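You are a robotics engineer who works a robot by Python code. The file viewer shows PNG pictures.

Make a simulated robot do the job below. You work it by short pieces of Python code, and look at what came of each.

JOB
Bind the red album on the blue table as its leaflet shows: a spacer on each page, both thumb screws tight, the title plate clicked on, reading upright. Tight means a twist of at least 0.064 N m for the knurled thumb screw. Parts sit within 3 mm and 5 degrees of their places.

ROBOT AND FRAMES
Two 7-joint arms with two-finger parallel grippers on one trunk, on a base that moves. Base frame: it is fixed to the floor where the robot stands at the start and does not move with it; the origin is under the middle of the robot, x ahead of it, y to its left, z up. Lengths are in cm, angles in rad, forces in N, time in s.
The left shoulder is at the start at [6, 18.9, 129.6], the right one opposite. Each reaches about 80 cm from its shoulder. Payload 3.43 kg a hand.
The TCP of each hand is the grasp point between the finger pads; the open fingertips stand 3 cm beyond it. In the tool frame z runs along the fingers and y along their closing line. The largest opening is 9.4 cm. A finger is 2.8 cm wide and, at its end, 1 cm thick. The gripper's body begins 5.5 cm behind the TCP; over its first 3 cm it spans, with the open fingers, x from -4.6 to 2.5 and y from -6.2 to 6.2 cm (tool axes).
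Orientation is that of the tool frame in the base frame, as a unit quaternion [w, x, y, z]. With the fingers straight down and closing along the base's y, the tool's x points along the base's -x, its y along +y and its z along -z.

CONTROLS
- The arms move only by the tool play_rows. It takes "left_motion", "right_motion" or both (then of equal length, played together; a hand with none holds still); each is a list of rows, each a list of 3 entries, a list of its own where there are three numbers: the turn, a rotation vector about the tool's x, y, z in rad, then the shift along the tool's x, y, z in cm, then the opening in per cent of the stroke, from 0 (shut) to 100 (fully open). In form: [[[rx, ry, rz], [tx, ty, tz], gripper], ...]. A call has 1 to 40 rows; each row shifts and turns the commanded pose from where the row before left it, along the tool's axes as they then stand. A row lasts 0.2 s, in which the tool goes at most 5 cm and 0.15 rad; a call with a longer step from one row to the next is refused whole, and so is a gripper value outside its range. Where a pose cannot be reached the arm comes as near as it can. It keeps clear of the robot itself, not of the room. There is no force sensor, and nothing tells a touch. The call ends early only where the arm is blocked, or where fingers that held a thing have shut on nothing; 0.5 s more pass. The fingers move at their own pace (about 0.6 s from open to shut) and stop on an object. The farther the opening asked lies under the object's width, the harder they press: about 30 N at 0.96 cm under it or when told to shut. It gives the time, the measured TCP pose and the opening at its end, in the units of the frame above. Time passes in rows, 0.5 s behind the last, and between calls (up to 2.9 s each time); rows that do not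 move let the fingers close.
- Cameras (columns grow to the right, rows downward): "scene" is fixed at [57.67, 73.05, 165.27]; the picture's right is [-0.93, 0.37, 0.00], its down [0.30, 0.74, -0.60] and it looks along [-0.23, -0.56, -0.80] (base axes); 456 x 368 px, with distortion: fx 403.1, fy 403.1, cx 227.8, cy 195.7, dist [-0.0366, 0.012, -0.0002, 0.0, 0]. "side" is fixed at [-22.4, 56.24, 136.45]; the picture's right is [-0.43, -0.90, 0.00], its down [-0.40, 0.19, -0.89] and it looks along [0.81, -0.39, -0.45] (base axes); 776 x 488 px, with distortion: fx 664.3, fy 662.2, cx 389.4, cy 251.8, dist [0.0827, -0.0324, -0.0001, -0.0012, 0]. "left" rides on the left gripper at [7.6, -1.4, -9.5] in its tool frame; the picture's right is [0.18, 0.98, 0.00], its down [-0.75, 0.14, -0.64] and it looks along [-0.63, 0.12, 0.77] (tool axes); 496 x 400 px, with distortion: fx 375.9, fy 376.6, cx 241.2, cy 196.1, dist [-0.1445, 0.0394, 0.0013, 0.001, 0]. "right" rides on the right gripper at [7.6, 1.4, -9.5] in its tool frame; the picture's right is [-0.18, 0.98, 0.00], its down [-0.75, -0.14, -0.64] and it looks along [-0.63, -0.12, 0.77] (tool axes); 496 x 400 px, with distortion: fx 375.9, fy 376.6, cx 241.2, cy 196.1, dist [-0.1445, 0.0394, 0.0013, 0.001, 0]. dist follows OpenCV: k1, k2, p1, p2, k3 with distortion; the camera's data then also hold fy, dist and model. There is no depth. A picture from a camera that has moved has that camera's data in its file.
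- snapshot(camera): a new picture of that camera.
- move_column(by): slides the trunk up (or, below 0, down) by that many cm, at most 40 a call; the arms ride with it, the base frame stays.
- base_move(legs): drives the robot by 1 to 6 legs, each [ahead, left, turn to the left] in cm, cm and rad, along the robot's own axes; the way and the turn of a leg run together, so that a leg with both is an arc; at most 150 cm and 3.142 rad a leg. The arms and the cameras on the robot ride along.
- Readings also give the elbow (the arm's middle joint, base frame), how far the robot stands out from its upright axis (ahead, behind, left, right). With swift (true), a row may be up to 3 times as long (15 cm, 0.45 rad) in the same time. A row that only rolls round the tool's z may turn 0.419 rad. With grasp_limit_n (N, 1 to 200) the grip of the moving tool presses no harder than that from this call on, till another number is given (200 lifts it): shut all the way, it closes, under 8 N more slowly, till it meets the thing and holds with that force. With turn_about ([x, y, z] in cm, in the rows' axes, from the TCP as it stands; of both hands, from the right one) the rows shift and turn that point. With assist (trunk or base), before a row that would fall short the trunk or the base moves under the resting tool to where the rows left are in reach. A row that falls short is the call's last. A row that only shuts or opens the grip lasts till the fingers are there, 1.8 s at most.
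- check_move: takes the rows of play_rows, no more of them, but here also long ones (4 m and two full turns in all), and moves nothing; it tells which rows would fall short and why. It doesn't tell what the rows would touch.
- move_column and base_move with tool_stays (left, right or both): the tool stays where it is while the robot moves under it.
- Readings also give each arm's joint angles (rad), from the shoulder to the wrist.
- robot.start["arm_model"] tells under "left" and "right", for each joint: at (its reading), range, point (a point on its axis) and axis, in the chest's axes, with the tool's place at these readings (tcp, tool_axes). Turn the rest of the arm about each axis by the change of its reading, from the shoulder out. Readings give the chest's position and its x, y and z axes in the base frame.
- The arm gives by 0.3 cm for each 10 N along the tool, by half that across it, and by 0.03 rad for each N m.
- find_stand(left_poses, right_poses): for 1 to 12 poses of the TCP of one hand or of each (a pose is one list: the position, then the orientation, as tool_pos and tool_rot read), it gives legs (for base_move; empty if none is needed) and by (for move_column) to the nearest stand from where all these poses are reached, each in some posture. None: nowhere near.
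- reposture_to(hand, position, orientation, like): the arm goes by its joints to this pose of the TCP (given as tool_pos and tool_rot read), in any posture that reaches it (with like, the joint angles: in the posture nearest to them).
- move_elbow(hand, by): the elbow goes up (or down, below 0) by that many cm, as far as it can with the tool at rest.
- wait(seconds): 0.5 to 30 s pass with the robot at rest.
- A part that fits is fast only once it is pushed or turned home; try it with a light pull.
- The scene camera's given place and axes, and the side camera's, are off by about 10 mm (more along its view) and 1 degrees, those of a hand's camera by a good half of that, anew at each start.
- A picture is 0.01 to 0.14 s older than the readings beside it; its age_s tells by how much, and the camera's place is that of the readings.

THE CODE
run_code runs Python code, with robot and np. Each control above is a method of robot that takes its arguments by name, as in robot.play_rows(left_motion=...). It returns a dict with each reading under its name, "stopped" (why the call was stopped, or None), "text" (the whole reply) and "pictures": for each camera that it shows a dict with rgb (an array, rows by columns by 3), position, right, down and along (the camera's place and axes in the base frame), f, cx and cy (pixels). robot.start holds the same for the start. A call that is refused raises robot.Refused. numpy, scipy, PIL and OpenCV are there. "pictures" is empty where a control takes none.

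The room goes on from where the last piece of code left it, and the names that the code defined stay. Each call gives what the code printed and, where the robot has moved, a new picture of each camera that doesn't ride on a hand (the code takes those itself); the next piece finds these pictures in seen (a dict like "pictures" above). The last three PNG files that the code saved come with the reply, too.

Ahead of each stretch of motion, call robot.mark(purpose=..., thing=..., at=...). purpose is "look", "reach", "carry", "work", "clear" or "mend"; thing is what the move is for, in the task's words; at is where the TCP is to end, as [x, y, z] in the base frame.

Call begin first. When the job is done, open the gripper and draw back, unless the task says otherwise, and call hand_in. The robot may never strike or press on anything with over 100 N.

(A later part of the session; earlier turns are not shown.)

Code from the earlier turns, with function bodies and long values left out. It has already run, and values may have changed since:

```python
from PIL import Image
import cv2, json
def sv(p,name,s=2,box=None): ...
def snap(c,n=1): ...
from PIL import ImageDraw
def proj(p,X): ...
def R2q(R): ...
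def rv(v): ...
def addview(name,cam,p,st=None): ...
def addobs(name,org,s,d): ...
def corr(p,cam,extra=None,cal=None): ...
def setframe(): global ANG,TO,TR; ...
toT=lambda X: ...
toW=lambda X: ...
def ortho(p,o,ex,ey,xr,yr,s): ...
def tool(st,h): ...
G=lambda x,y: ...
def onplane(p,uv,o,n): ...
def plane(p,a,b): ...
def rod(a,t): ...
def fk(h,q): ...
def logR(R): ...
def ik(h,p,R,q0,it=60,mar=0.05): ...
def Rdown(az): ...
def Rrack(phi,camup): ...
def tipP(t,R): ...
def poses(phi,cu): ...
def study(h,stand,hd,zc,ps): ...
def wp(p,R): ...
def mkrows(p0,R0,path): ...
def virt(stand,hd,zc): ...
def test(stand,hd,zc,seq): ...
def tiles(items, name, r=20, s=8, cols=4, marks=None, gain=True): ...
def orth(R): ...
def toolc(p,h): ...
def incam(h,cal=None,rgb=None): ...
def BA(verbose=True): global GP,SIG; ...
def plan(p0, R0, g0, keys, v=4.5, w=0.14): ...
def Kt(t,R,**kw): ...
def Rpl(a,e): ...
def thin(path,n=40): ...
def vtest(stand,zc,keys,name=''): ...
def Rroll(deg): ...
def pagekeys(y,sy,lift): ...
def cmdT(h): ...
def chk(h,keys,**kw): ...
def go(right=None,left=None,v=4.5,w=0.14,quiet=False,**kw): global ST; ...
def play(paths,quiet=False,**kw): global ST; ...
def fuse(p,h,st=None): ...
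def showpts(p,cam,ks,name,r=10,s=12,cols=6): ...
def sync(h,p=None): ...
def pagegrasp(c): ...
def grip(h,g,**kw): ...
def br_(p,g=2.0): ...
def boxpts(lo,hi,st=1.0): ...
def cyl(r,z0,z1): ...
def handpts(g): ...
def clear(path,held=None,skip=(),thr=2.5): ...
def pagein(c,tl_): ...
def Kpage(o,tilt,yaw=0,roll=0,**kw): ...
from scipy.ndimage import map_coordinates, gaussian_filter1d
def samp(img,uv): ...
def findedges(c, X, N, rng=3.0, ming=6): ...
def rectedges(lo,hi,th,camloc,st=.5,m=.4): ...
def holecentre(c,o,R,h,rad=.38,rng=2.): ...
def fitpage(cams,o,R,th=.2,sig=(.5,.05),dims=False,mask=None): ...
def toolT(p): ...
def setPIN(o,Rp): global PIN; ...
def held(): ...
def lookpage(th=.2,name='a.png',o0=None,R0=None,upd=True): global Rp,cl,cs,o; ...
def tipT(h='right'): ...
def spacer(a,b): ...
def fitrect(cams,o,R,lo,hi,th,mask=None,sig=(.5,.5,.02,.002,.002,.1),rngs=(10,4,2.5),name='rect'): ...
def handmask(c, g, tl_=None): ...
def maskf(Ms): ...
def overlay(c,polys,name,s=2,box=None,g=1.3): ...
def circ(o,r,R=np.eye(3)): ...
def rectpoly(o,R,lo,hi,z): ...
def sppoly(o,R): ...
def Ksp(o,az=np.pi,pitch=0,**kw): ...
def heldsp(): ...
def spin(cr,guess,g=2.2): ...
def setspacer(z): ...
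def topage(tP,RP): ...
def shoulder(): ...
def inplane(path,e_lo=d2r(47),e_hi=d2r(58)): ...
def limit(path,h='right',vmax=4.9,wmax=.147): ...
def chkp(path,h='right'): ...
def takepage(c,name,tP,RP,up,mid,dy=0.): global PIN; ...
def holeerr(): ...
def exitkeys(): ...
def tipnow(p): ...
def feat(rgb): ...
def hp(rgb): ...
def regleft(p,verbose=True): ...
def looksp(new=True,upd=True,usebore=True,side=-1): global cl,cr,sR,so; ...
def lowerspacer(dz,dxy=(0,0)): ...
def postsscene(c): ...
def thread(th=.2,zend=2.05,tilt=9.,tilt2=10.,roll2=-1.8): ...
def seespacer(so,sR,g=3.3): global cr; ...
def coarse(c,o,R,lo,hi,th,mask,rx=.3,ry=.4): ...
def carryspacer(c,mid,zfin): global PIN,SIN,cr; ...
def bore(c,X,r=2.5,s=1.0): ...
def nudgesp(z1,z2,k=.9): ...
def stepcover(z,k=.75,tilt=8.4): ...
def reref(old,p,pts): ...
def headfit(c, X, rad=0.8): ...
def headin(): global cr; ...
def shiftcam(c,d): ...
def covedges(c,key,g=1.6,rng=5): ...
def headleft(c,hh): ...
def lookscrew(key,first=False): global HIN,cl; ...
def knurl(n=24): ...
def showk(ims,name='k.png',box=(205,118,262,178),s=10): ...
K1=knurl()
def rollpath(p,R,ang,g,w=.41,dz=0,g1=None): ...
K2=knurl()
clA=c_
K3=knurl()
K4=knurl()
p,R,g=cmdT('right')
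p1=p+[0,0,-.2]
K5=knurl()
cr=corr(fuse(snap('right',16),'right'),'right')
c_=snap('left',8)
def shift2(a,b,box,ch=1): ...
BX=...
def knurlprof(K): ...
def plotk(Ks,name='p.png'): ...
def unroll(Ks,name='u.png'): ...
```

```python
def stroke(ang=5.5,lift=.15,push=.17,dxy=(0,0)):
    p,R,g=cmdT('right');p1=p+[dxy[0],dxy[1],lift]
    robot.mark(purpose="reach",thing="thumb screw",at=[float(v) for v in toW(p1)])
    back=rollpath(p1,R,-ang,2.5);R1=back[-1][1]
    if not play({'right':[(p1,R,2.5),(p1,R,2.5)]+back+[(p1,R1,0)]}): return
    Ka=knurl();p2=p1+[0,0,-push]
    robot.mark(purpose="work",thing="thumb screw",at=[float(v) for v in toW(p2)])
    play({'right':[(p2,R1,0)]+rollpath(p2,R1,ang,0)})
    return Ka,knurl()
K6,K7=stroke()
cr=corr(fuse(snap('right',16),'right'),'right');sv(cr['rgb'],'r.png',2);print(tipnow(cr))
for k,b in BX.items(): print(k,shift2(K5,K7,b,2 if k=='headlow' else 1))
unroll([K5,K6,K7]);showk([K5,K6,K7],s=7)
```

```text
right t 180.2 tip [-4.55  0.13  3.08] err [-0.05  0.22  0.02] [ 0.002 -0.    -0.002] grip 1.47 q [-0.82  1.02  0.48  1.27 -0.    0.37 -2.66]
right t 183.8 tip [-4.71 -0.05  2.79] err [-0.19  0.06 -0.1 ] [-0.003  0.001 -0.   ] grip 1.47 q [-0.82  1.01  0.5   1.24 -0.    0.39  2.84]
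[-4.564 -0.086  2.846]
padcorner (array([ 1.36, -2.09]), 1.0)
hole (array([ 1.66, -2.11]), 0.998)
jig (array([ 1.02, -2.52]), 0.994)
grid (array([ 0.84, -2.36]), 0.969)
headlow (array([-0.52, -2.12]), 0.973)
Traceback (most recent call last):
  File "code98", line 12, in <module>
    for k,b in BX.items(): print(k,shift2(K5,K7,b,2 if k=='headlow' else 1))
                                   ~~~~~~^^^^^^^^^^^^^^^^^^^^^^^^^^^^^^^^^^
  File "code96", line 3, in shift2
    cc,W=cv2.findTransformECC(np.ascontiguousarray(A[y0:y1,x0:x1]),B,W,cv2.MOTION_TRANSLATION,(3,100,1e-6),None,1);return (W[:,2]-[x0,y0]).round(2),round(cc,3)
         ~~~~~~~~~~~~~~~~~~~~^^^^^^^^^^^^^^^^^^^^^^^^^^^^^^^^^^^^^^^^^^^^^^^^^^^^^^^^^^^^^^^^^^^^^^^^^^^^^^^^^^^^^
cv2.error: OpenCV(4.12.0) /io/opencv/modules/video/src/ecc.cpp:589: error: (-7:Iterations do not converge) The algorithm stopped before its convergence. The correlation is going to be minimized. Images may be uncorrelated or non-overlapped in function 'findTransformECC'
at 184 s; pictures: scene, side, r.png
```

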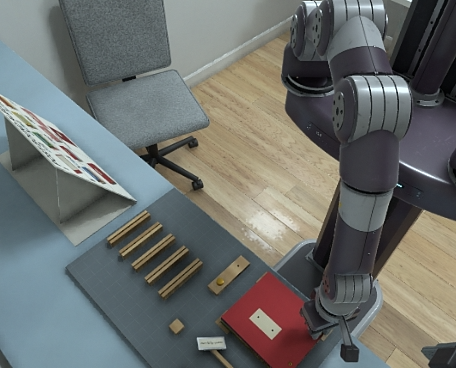

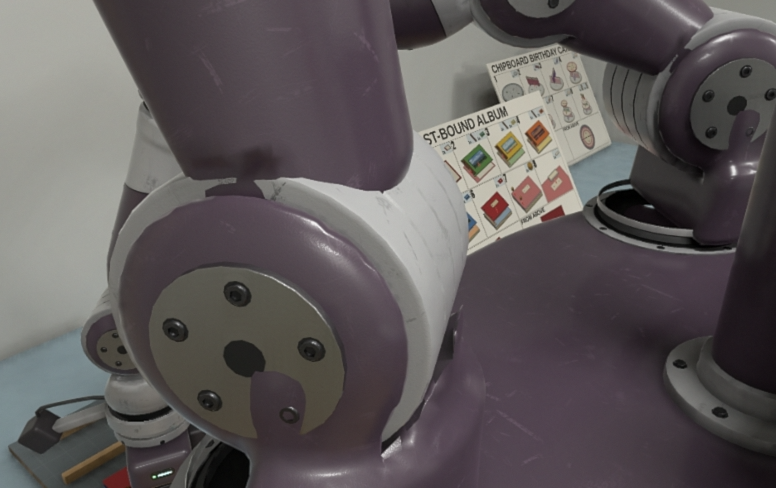

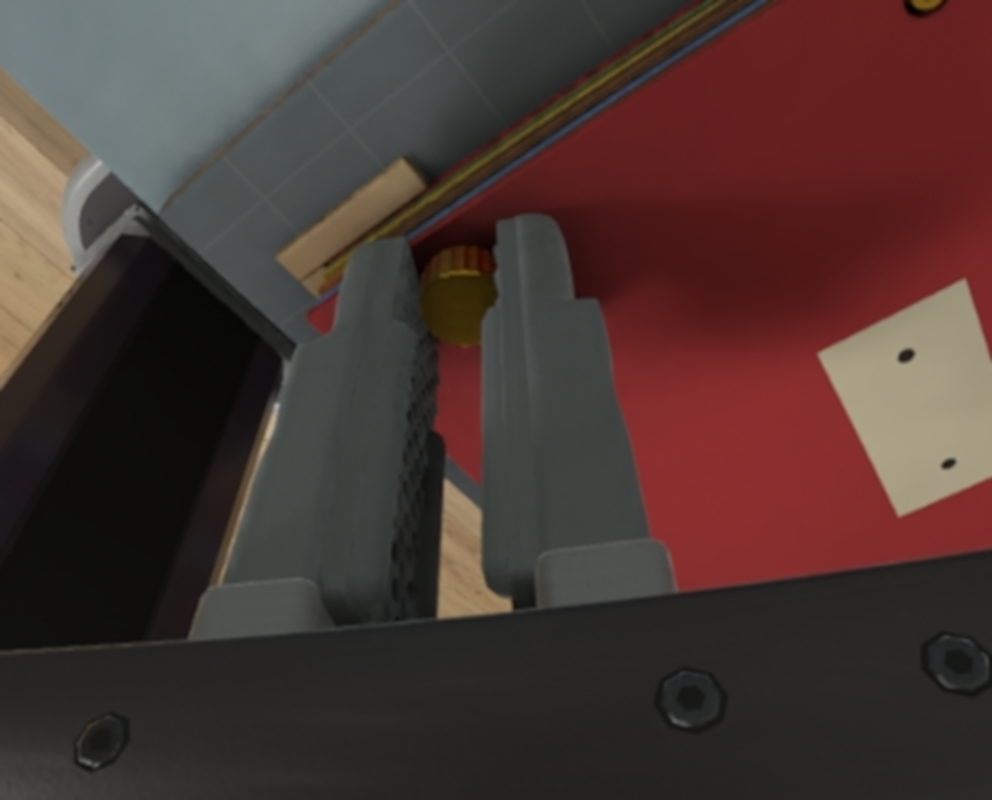

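```python
unroll([K5,K6,K7]);showk([K5,K6,K7],s=7)
c_2=snap('left',12);
def crop2(ims,box,s,name):
    Image.fromarray(np.hstack([cv2.resize(np.clip(np.float32(i)[box[1]:box[3],box[0]:box[2]]*1.4,0,255),None,fx=s,fy=s,interpolation=cv2.INTER_CUBIC).clip(0,255).astype(np.uint8) for i in ims])).save(name)
crop2([c_['rgb'],c_2['rgb']],(145,40,330,200),4,'l.png')
for k,b in {'pad':(218,124,262,150),'farpost':(268,94,286,112),'jig':(280,66,326,88),'spineN':(155,52,200,74),'matcorner':(135,15,155,35),'spineF':(295,82,318,104)}.items(): print(k,shift2(c_['rgb'],c_2['rgb'],b))
```

```text
pad (array([ 0.12, -0.25]), 1.0)
farpost (array([-0.25, -0.32]), 0.984)
jig (array([ 0.41, -0.12]), 0.976)
spineN (array([ 0.02, -0.16]), 0.986)
matcorner (array([ 0.07, -0.07]), 0.995)
spineF (array([ 0.83, -0.12]), 0.939)
at 184 s; pictures: u.png, k.png, l.png
```

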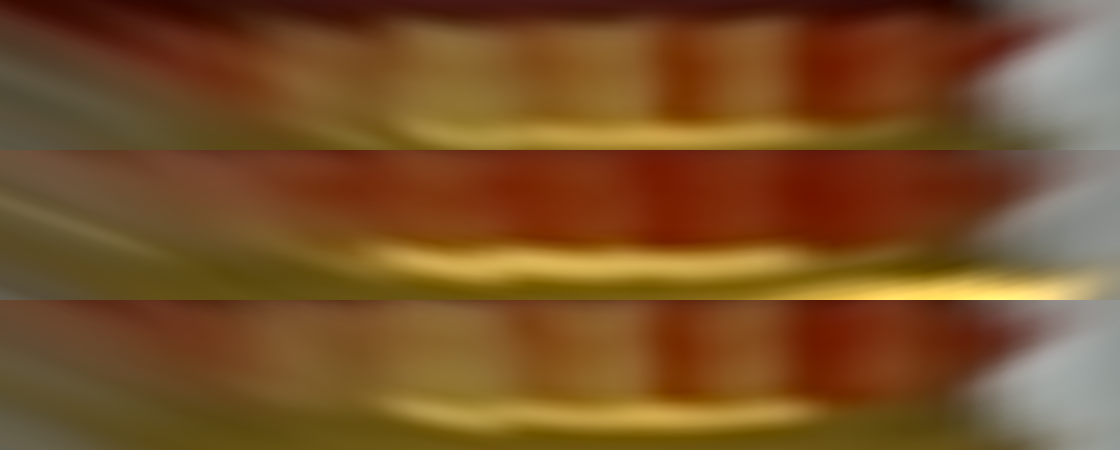

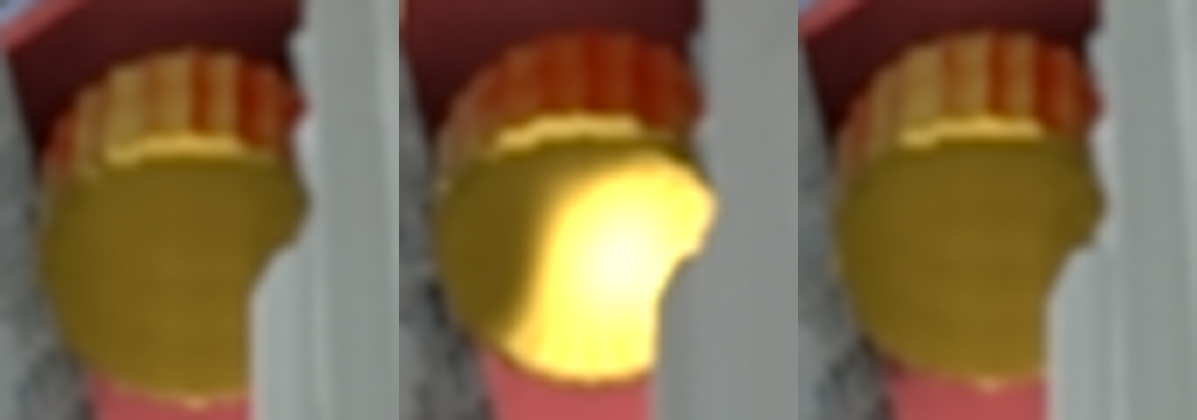

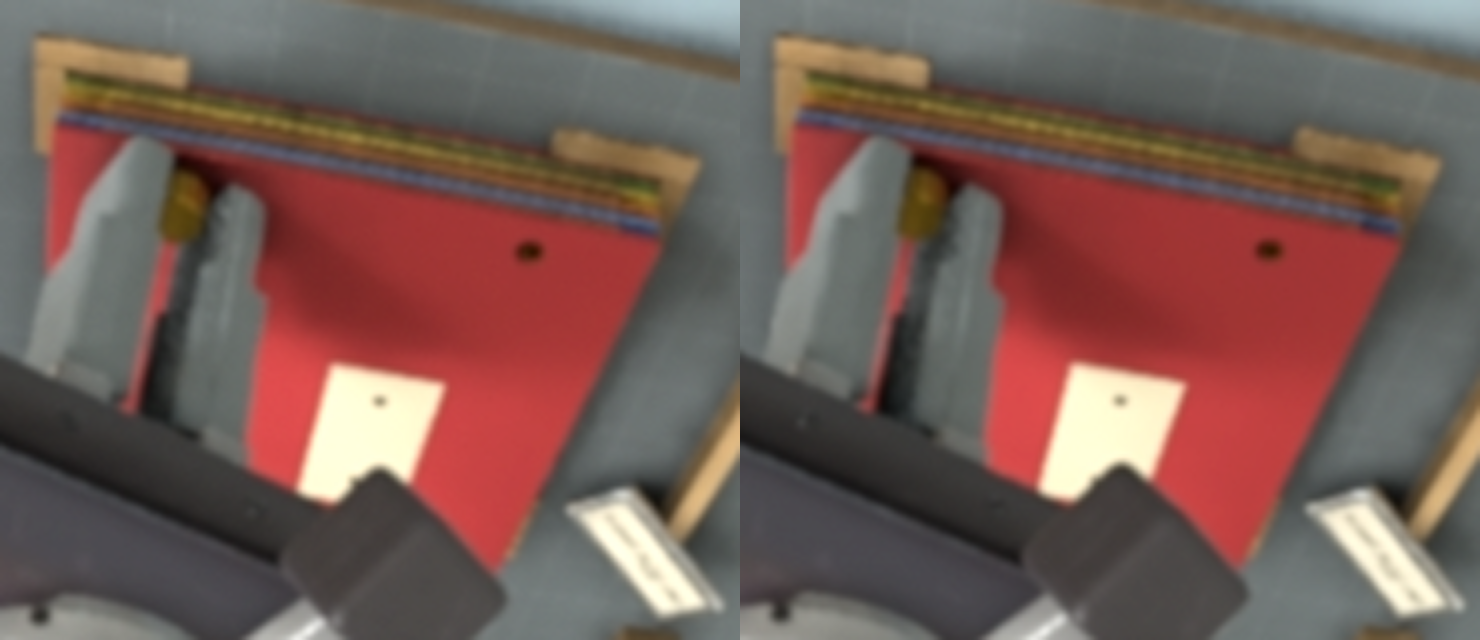

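```python
p,R,g=cmdT('right')
robot.mark(purpose="work",thing="thumb screw",at=[float(v) for v in toW(p)])
path=[(p,R@rv([0,0,.12]),0)]
print(robot.check_move(right_motion=mkrows(p,R,path))['text'])
play({'right':path});K8=knurl()
unroll([K7,K8]);showk([K7,K8]);plotk([K7,K8])
```

```text
every row is in reach
right t 184.3 tip [-4.7  -0.03  2.79] err [-0.18  0.08 -0.1 ] [-0.006  0.005 -0.001] grip 1.47 q [-0.82  1.01  0.5   1.24 -0.    0.39  2.96]
at 184 s; pictures: scene, side, u.png, k.png, p.png
```

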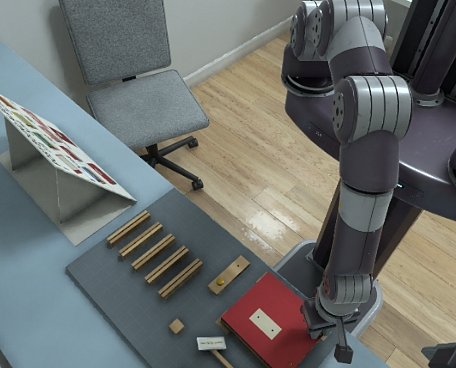

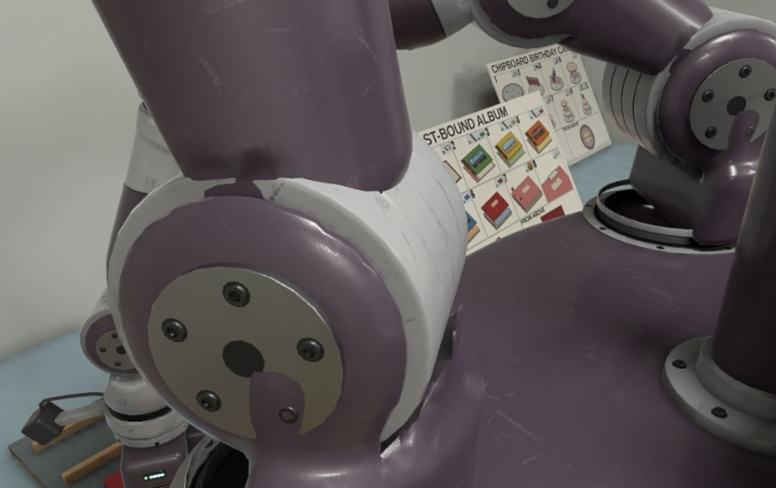

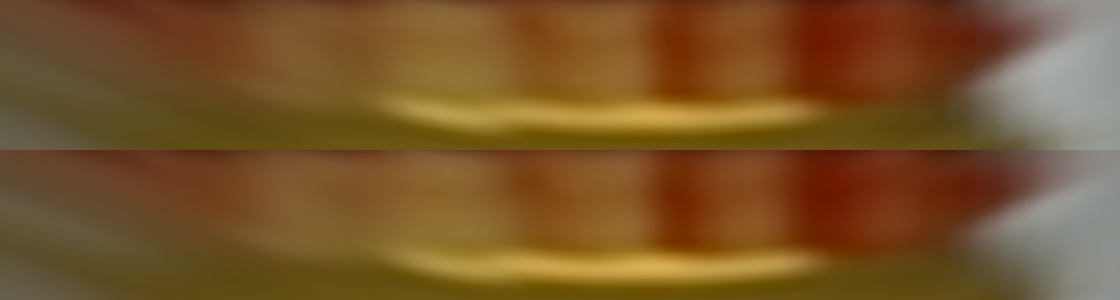

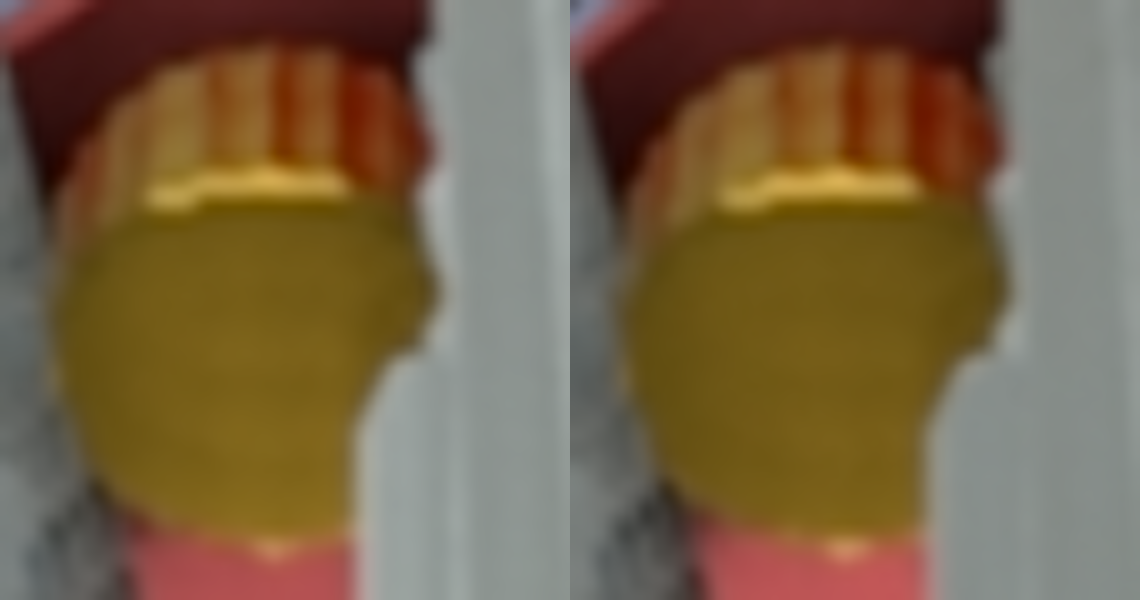

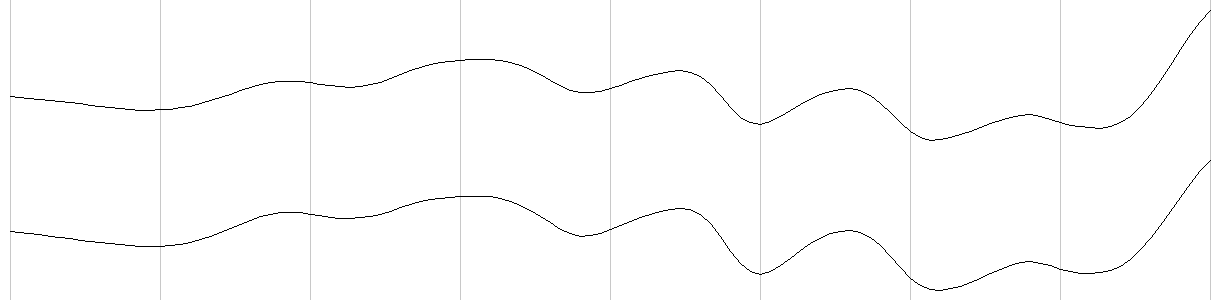

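```python
c_3=snap('left',16)
crop2([clA['rgb'],c_['rgb'],c_2['rgb'],c_3['rgb']],(176,68,214,110),9,'l.png')
for nm,c in(('s2',c_),('s3',c_2),('s3b',c_3)):
    print(nm,[ (k,shift2(clA['rgb'],c['rgb'],b)[0].tolist()) for k,b in {'pad':(222,126,260,145),'jigN':(150,45,196,58),'matcorner':(135,15,155,35),'head':(187,80,199,92),'farpost':(268,94,286,112)}.items()])
crop2([K2,K5,K7],(190,95,270,185),6,'k.png')
```

```text
s2 [('pad', [0.04, 0.18]), ('jigN', [0.17, 0.2]), ('matcorner', [-0.18, 0.08]), ('head', [0.09, -0.01]), ('farpost', [0.1, 0.04])]
s3 [('pad', [0.16, -0.06]), ('jigN', [-0.03, 0.05]), ('matcorner', [-0.11, 0.01]), ('head', [-0.39, -0.58]), ('farpost', [-0.1, -0.26])]
s3b [('pad', [0.06, -0.01]), ('jigN', [0.03, 0.23]), ('matcorner', [-0.14, 0.1]), ('head', [1.14, 0.47]), ('farpost', [-0.09, -0.01])]
at 184 s; pictures: l.png, k.png
```

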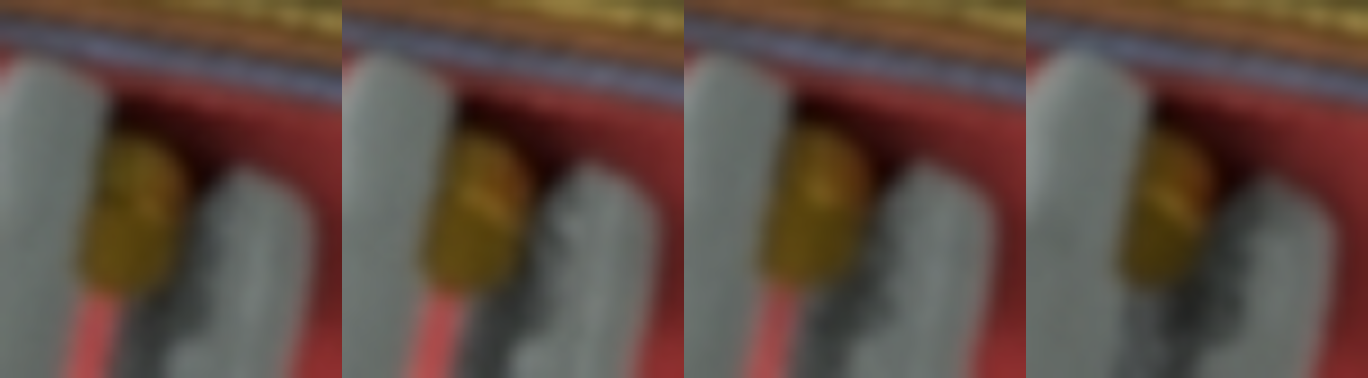

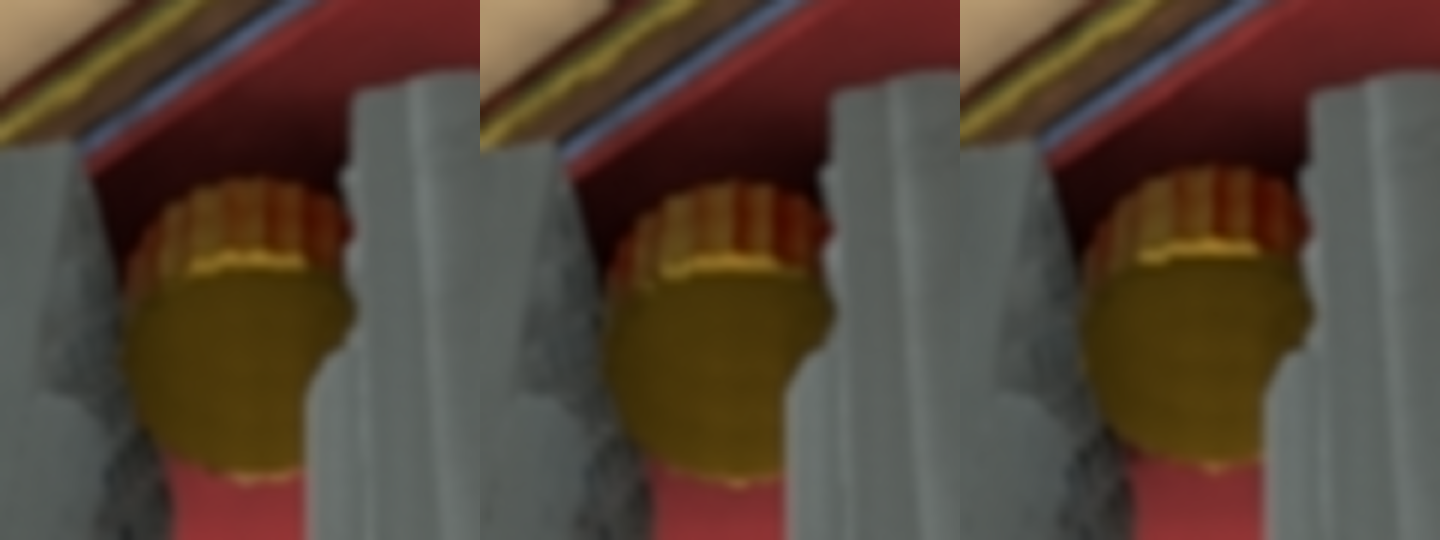

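```python
p,R,g=cmdT('right');p1=p+[0,0,.27]
robot.mark(purpose="work",thing="thumb screw",at=[float(v) for v in toW(p1)])
play({'right':[(p+[0,0,.13],R,0),(p1,R,0)]});K9=knurl();c_4=snap('left',16)
cr=corr(fuse(snap('right',16),'right'),'right');sv(cr['rgb'],'r.png',2);print(tipnow(cr))
crop2([K8,K9],(170,55,290,185),6,'k.png');crop2([c_3['rgb'],c_4['rgb']],(145,40,235,120),7,'l.png')
```

```text
right t 184.7 tip [-4.7  -0.04  2.8 ] err [-0.19  0.06 -0.36] [-0.002 -0.001 -0.003] grip 1.47 q [-0.82  1.    0.51  1.25 -0.    0.38  2.97]
[-4.597 -0.078  2.909]
at 185 s; pictures: scene, side, r.png, k.png, l.png
```

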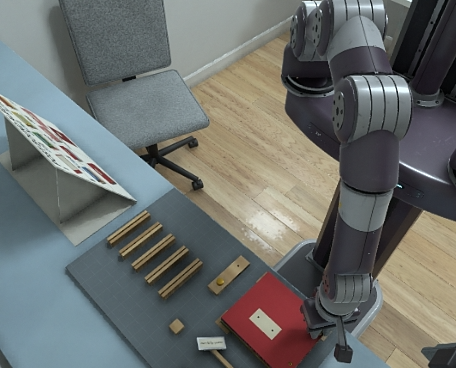

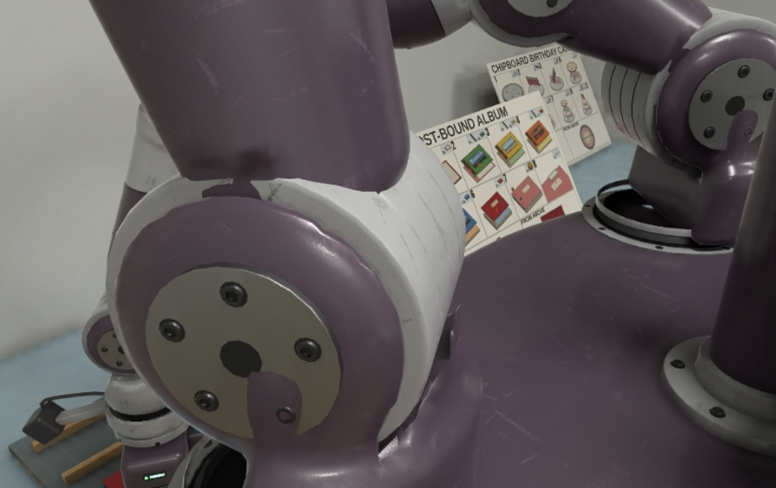

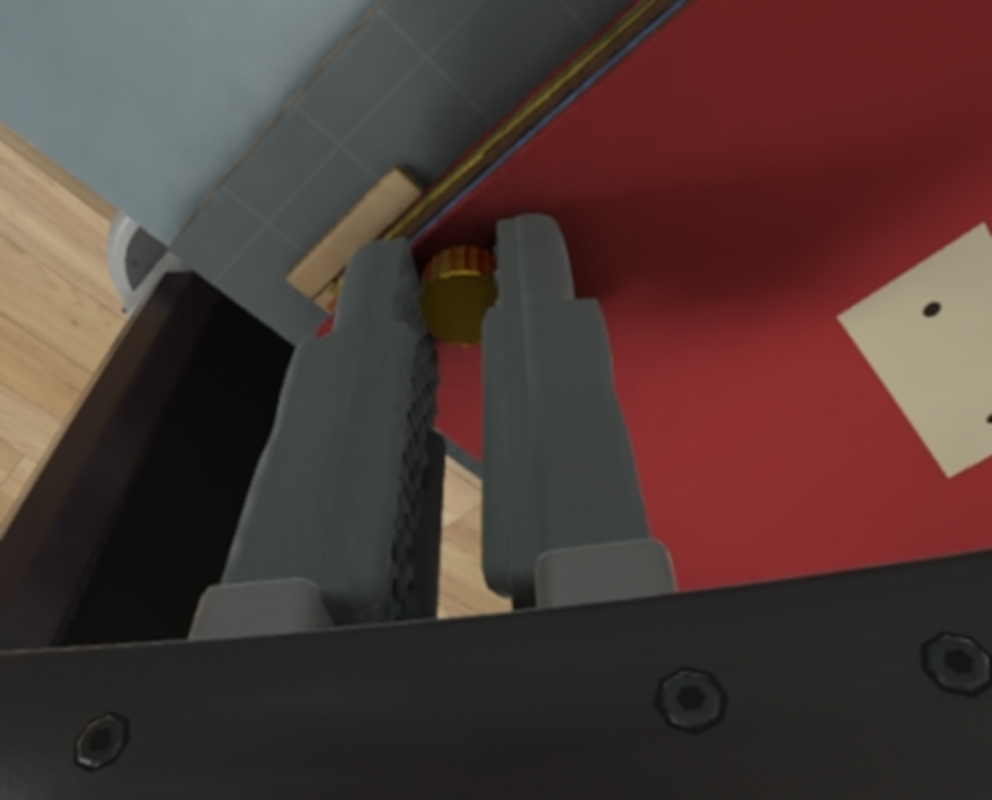

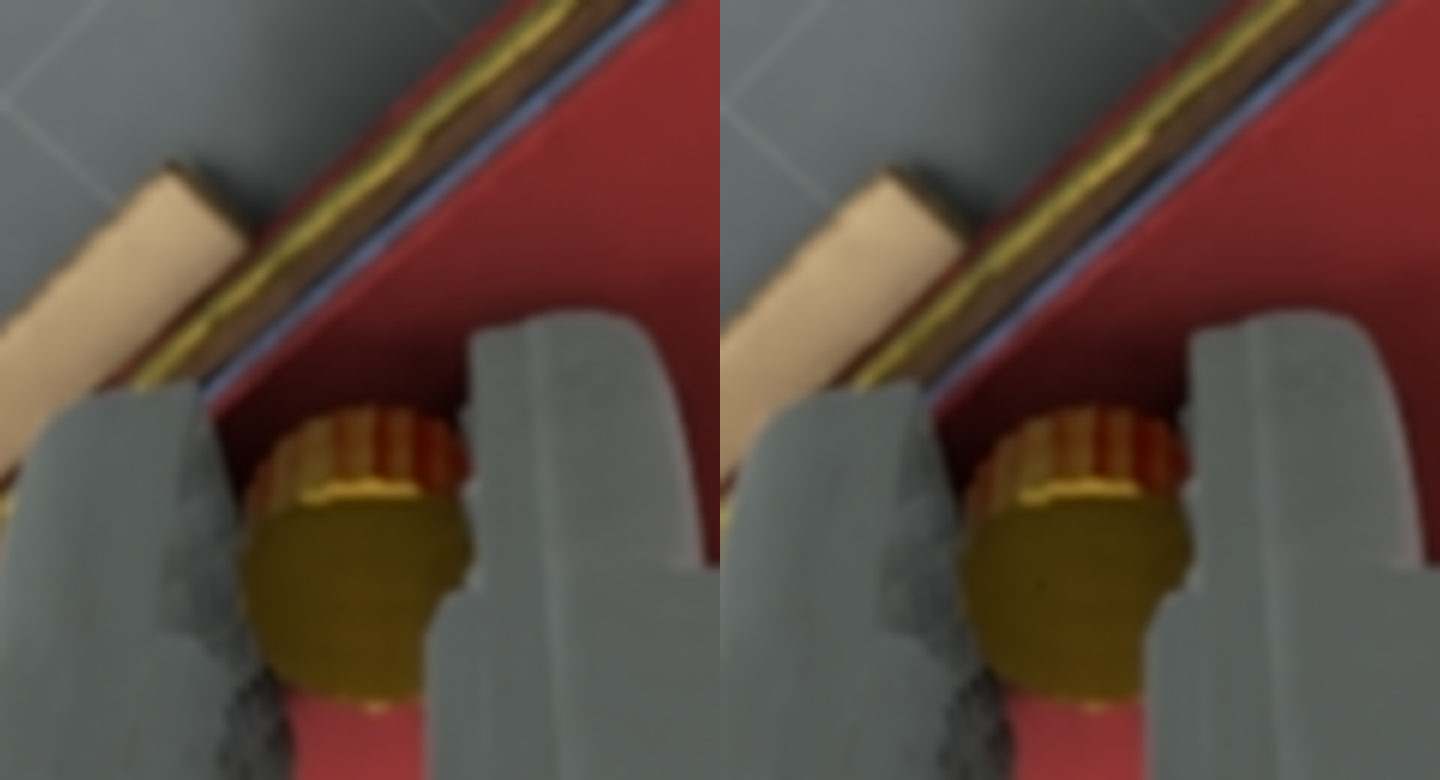

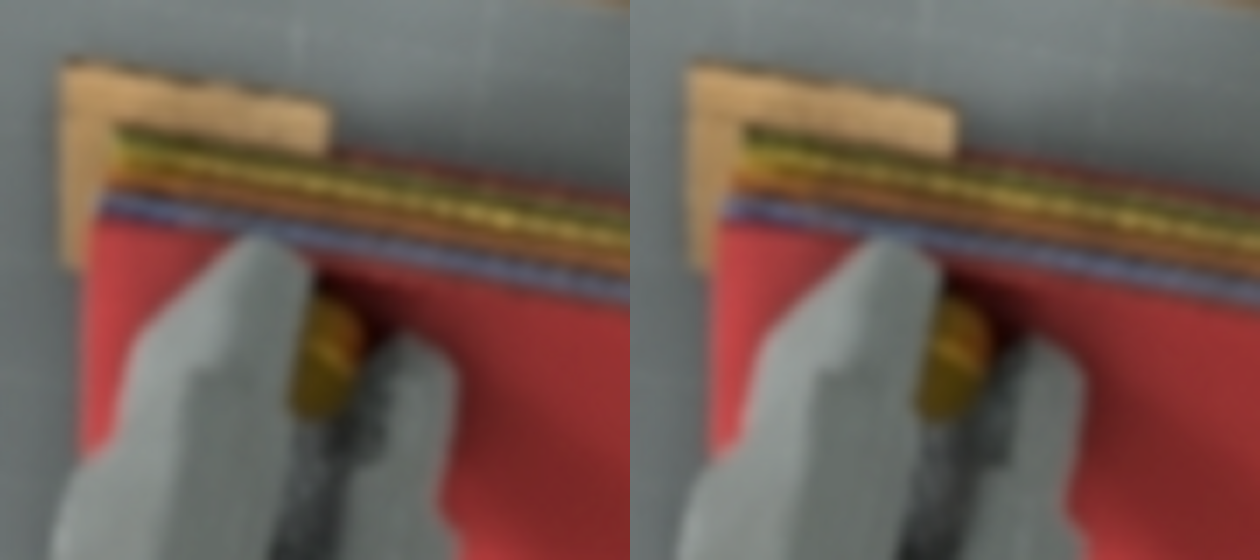

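```python
p,R,g=cmdT('right');p1=p+[0,0,.18]
robot.mark(purpose="work",thing="thumb screw",at=[float(v) for v in toW(p1)])
play({'right':[(p1,R,0)]});K10=knurl();c_5=snap('left',16)
cr=corr(fuse(snap('right',16),'right'),'right');print(tipnow(cr))
crop2([K9,K10],(170,55,290,185),6,'k.png');crop2([c_4['rgb'],c_5['rgb']],(145,40,235,120),7,'l.png')
B2={'padcorner':(410,148,432,170),'hole':(456,146,476,164),'jig':(188,78,210,98),'grid':(162,64,182,84),'head':(214,130,246,168)}
for k,b in B2.items(): print(k,shift2(K8,K9,b),shift2(K8,K10,b))
```

```text
right t 185.2 tip [-4.48 -0.03  3.12] err [ 0.03  0.06 -0.22] [ 0.002  0.001 -0.003] grip 1.47 q [-0.82  1.    0.51  1.25  0.    0.38  2.96]
[-4.447  0.005  3.168]
padcorner (array([ 0.36, -0.8 ]), 1.0) (array([-0.64, -1.52]), 0.999)
hole (array([ 0.55, -1.09]), 0.998) (array([-0.82, -1.97]), 0.998)
jig (array([-0.4 ,  0.39]), 0.996) (array([-0.71, -2.32]), 0.992)
grid (array([-0.14,  0.67]), 0.99) (array([ 0.16, -1.86]), 0.973)
head (array([ 0.01, -0.13]), 0.996) (array([ 0.07, -0.08]), 0.997)
at 185 s; pictures: scene, side, k.png, l.png
```

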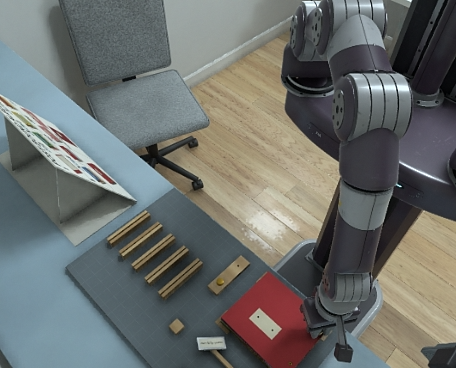

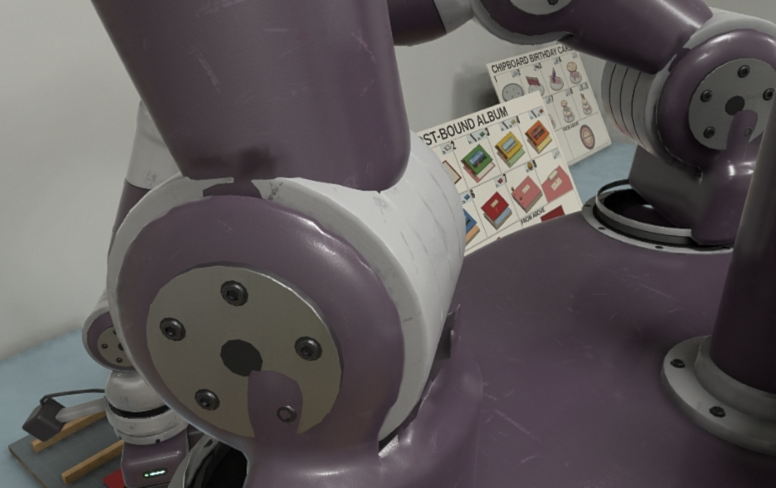

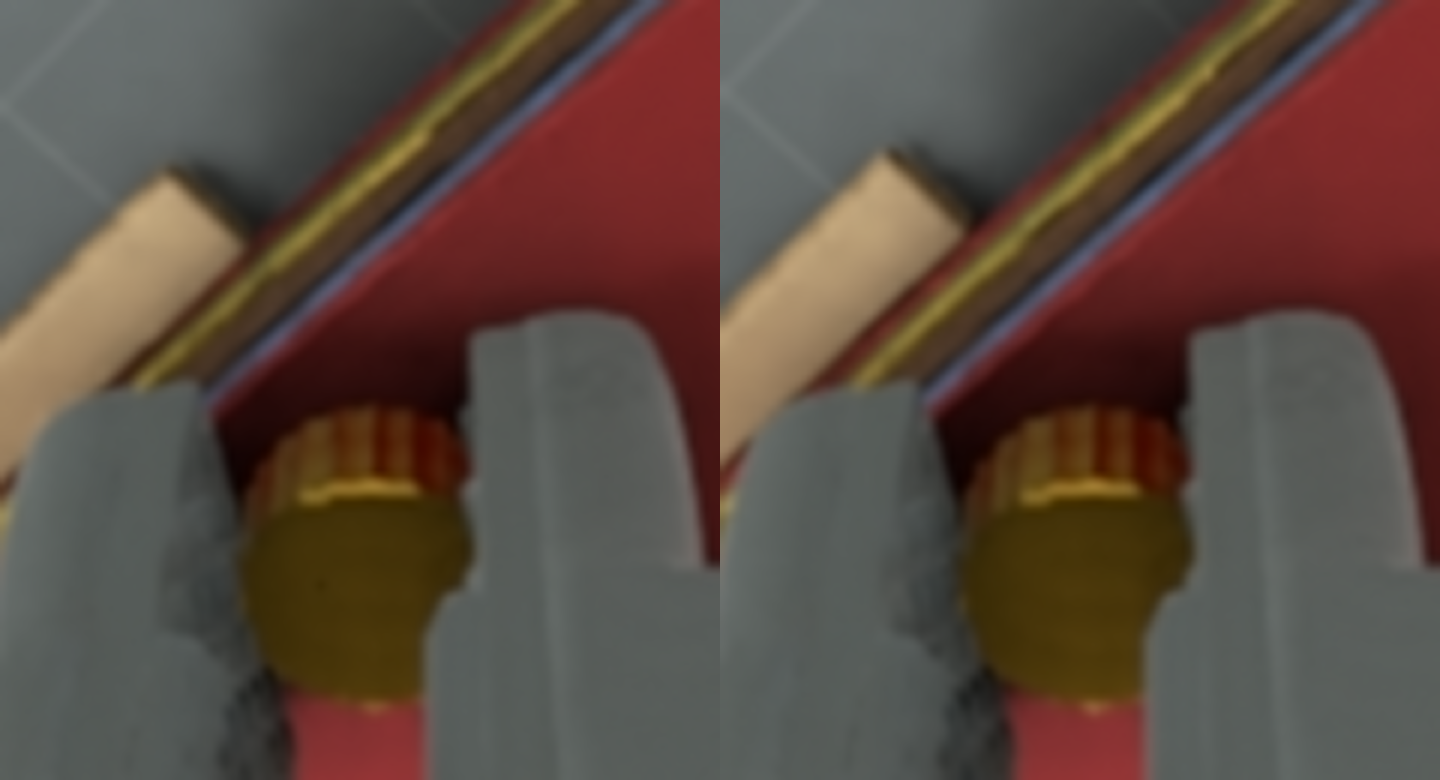

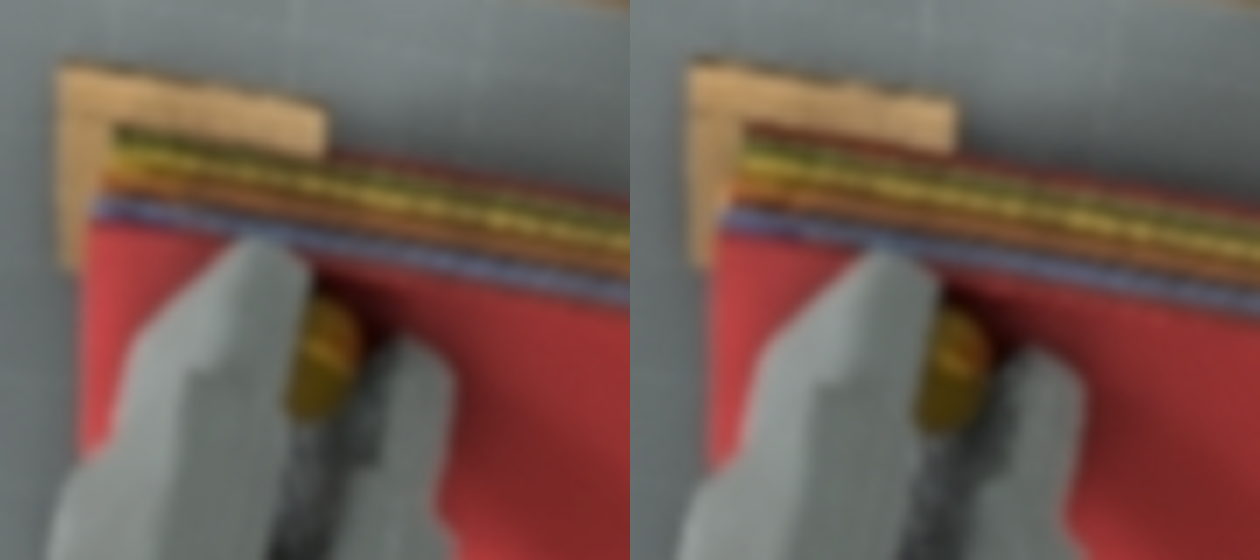

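```python
p,R,g=cmdT('right');p0=p+[0,0,-.37];p1=p+[0,0,-.30]
robot.mark(purpose="reach",thing="thumb screw",at=[float(v) for v in toW(p1)])
back=rollpath(p1,R,-5.85,2.5);R1=back[-1][1]
ok=play({'right':[(p+[0,0,-.2],R,0),(p0,R,0),(p0,R,2.5),(p1,R,2.5)]+back+[(p1,R1,0)]})
K11=knurl();print(headin(),tipnow(cr))
p2=p1+[0,0,-.15]
robot.mark(purpose="work",thing="thumb screw",at=[float(v) for v in toW(p2)])
if ok: play({'right':[(p2,R1,0)]+rollpath(p2,R1,5.73,0)})
K12=knurl();c_6=snap('left',16);cr=corr(fuse(snap('right',16),'right'),'right');print(tipnow(cr))
unroll([K7,K11,K12]);crop2([K7,K11,K12],(190,95,270,185),6,'k.png');crop2([c_2['rgb'],c_6['rgb']],(145,40,330,200),4,'l.png')
```

```text
right t 190.5 tip [-4.64 -0.03  3.04] err [-0.12  0.09 -0.  ] [-0.008  0.001  0.005] grip 1.47 q [-0.82  1.03  0.47  1.26 -0.01  0.38 -2.88]
head in tool [ 0.103 -0.068  2.42 ] 0.7737012047374108
[ 0.103 -0.068  2.42 ] [-4.562 -0.026  2.975]
right t 194.2 tip [-4.64 -0.01  2.93] err [-0.14  0.09  0.04] [-0.001 -0.003 -0.003] grip 1.47 q [-0.82  1.01  0.51  1.24 -0.    0.38  2.84]
[-4.569 -0.073  2.918]
at 194 s; pictures: scene, side, u.png, k.png, l.png
```

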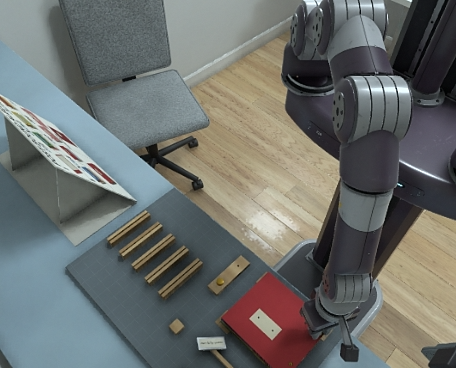

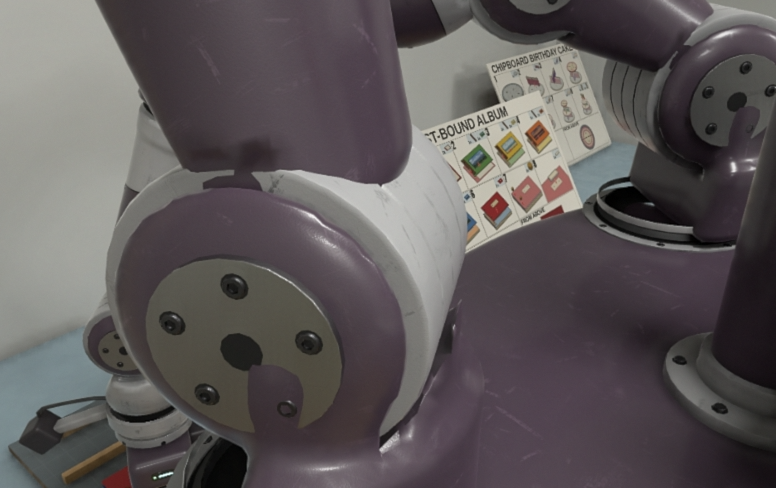

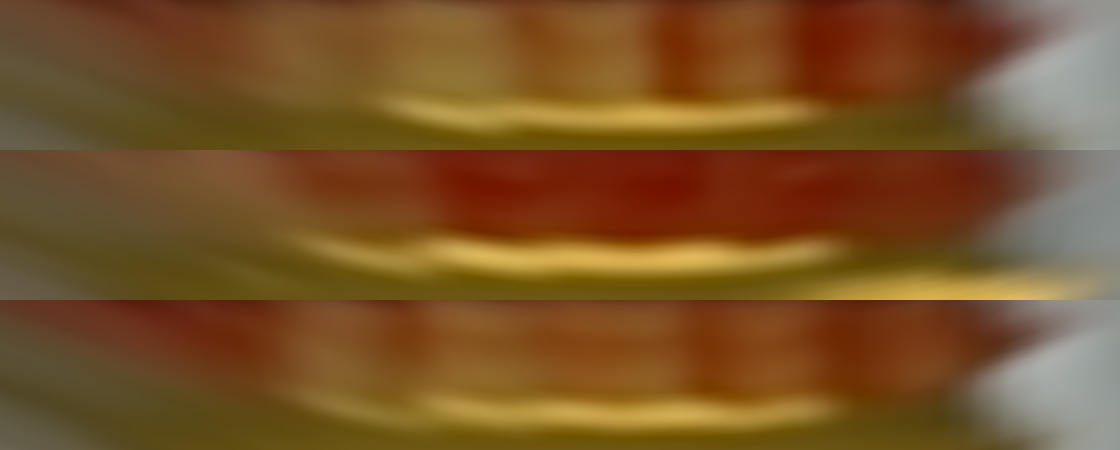

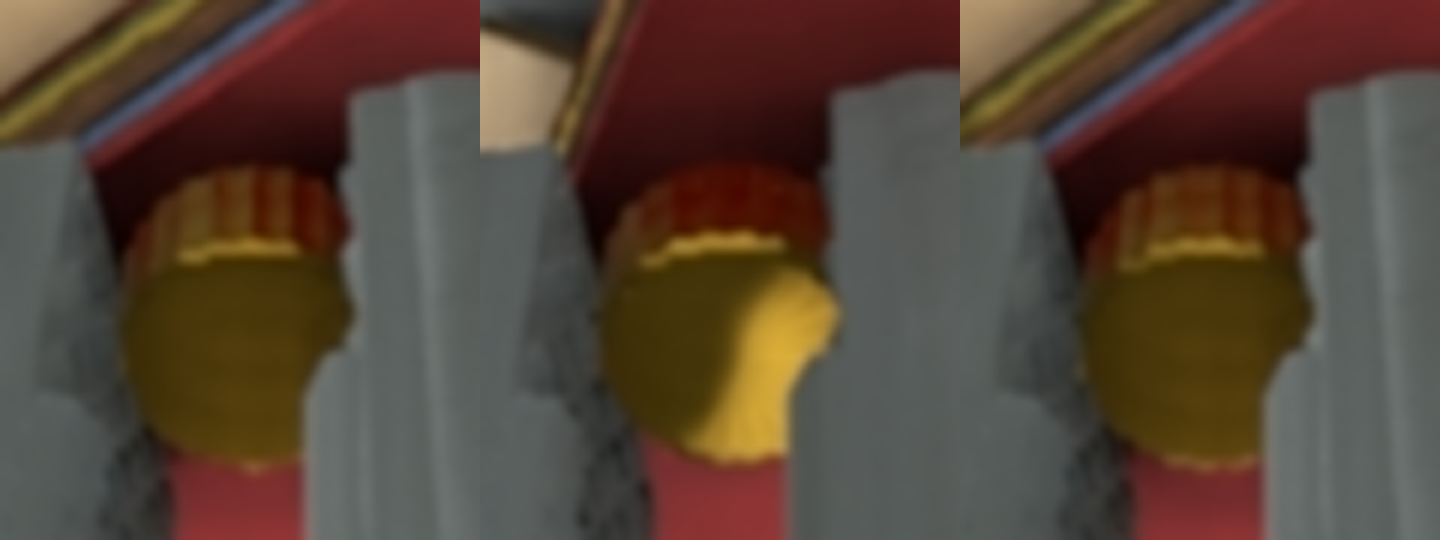

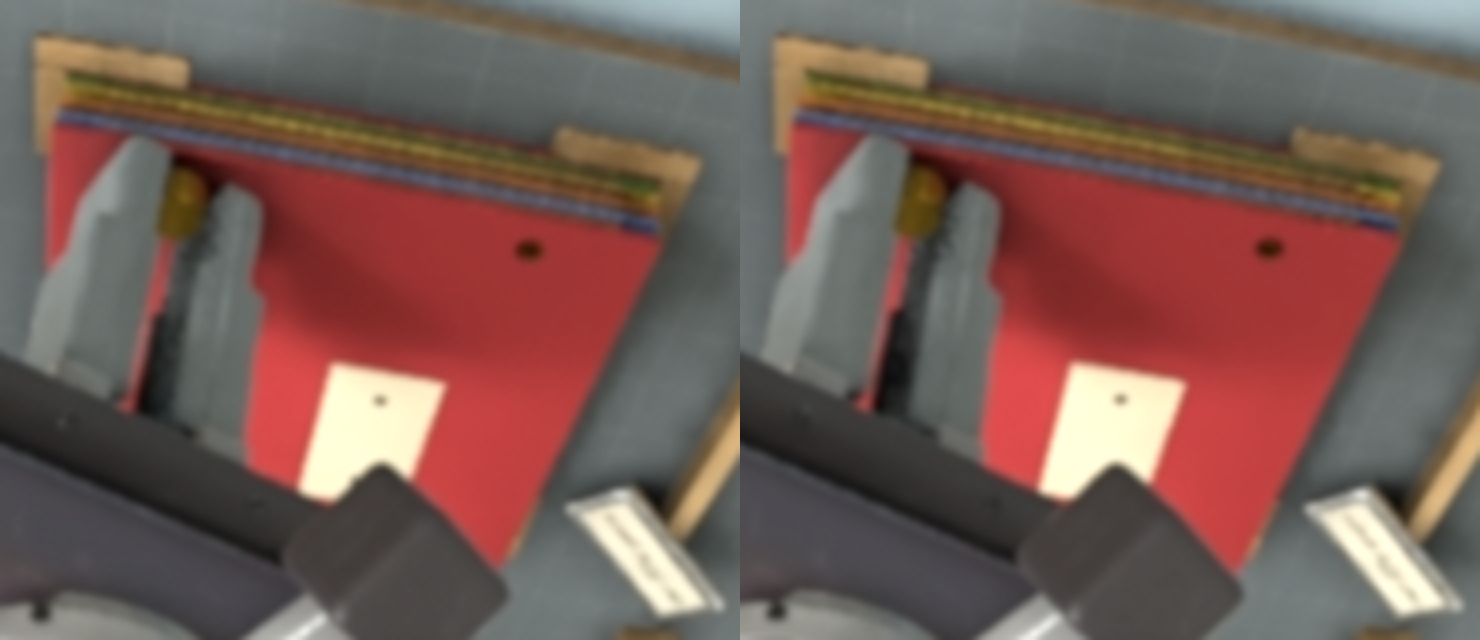

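```python
p,R,g=cmdT('right');crD=cr
robot.mark(purpose="work",thing="thumb screw",at=[float(v) for v in toW(p)])
play({'right':[(p,R@rv([0,0,.12]),0)]});K13=knurl();c_7=snap('left',16)
unroll([K12,K13]);showk([K12,K13])
for k,b in B2.items(): print(k,shift2(K8,K13,b))
B3={'padcorner':(400,168,422,190),'hole':(442,170,460,188),'pad2':(438,248,460,268),'jig':(192,72,210,92),'grid':(165,55,185,75),'grid2':(122,88,142,108),'wheel':(26,80,56,130),'headrim':(216,132,244,146),'headbot':(218,118,242,132),'headlow':(222,164,238,180)}
for k,b in B3.items():
    try: print(k,[shift2(K2,K,b,0 if k in('headbot',) else 2 if k=='headlow' else 1)[0].tolist() for K in(K5,K7,K12)])
    except Exception as ex: print(k,'fail')
```

```text
right t 194.8 tip [-4.65 -0.01  2.93] err [-0.14  0.1   0.04] [-0.004 -0.001  0.002] grip 1.46 q [-0.82  1.01  0.51  1.23 -0.    0.38  2.96]
padcorner (array([ 1.12, -0.32]), 1.0)
hole (array([ 1.51, -0.48]), 0.997)
jig (array([0.43, 0.02]), 0.995)
grid (array([0.5 , 0.06]), 0.984)
head (array([ 0.48, -0.21]), 0.947)
padcorner [[0.38, 1.37], [1.73, -0.75], [3.27, -1.42]]
hole [[0.42, 1.3], [2.1, -0.8], [3.86, -1.62]]
pad2 [[0.34, 1.44], [1.92, -0.44], [4.06, -0.5]]
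jig [[-0.95, 1.64], [0.17, -0.8], [0.73, -0.26]]
grid [[-0.86, 1.67], [-0.03, -0.61], [0.45, -0.08]]
grid2 [[-0.91, 1.81], [-0.22, -0.35], [0.15, 0.45]]
wheel [[-0.85, 2.14], [-0.12, -0.17], [0.19, 1.43]]
headrim [[-1.13, 0.48], [-1.41, -2.0], [-0.29, -2.11]]
headbot [[-0.54, 0.81], [-1.03, -1.67], [-0.42, -1.84]]
headlow [[0.99, 0.68], [0.61, -1.68], [0.04, -2.37]]
at 195 s; pictures: scene, side, u.png, k.png
```

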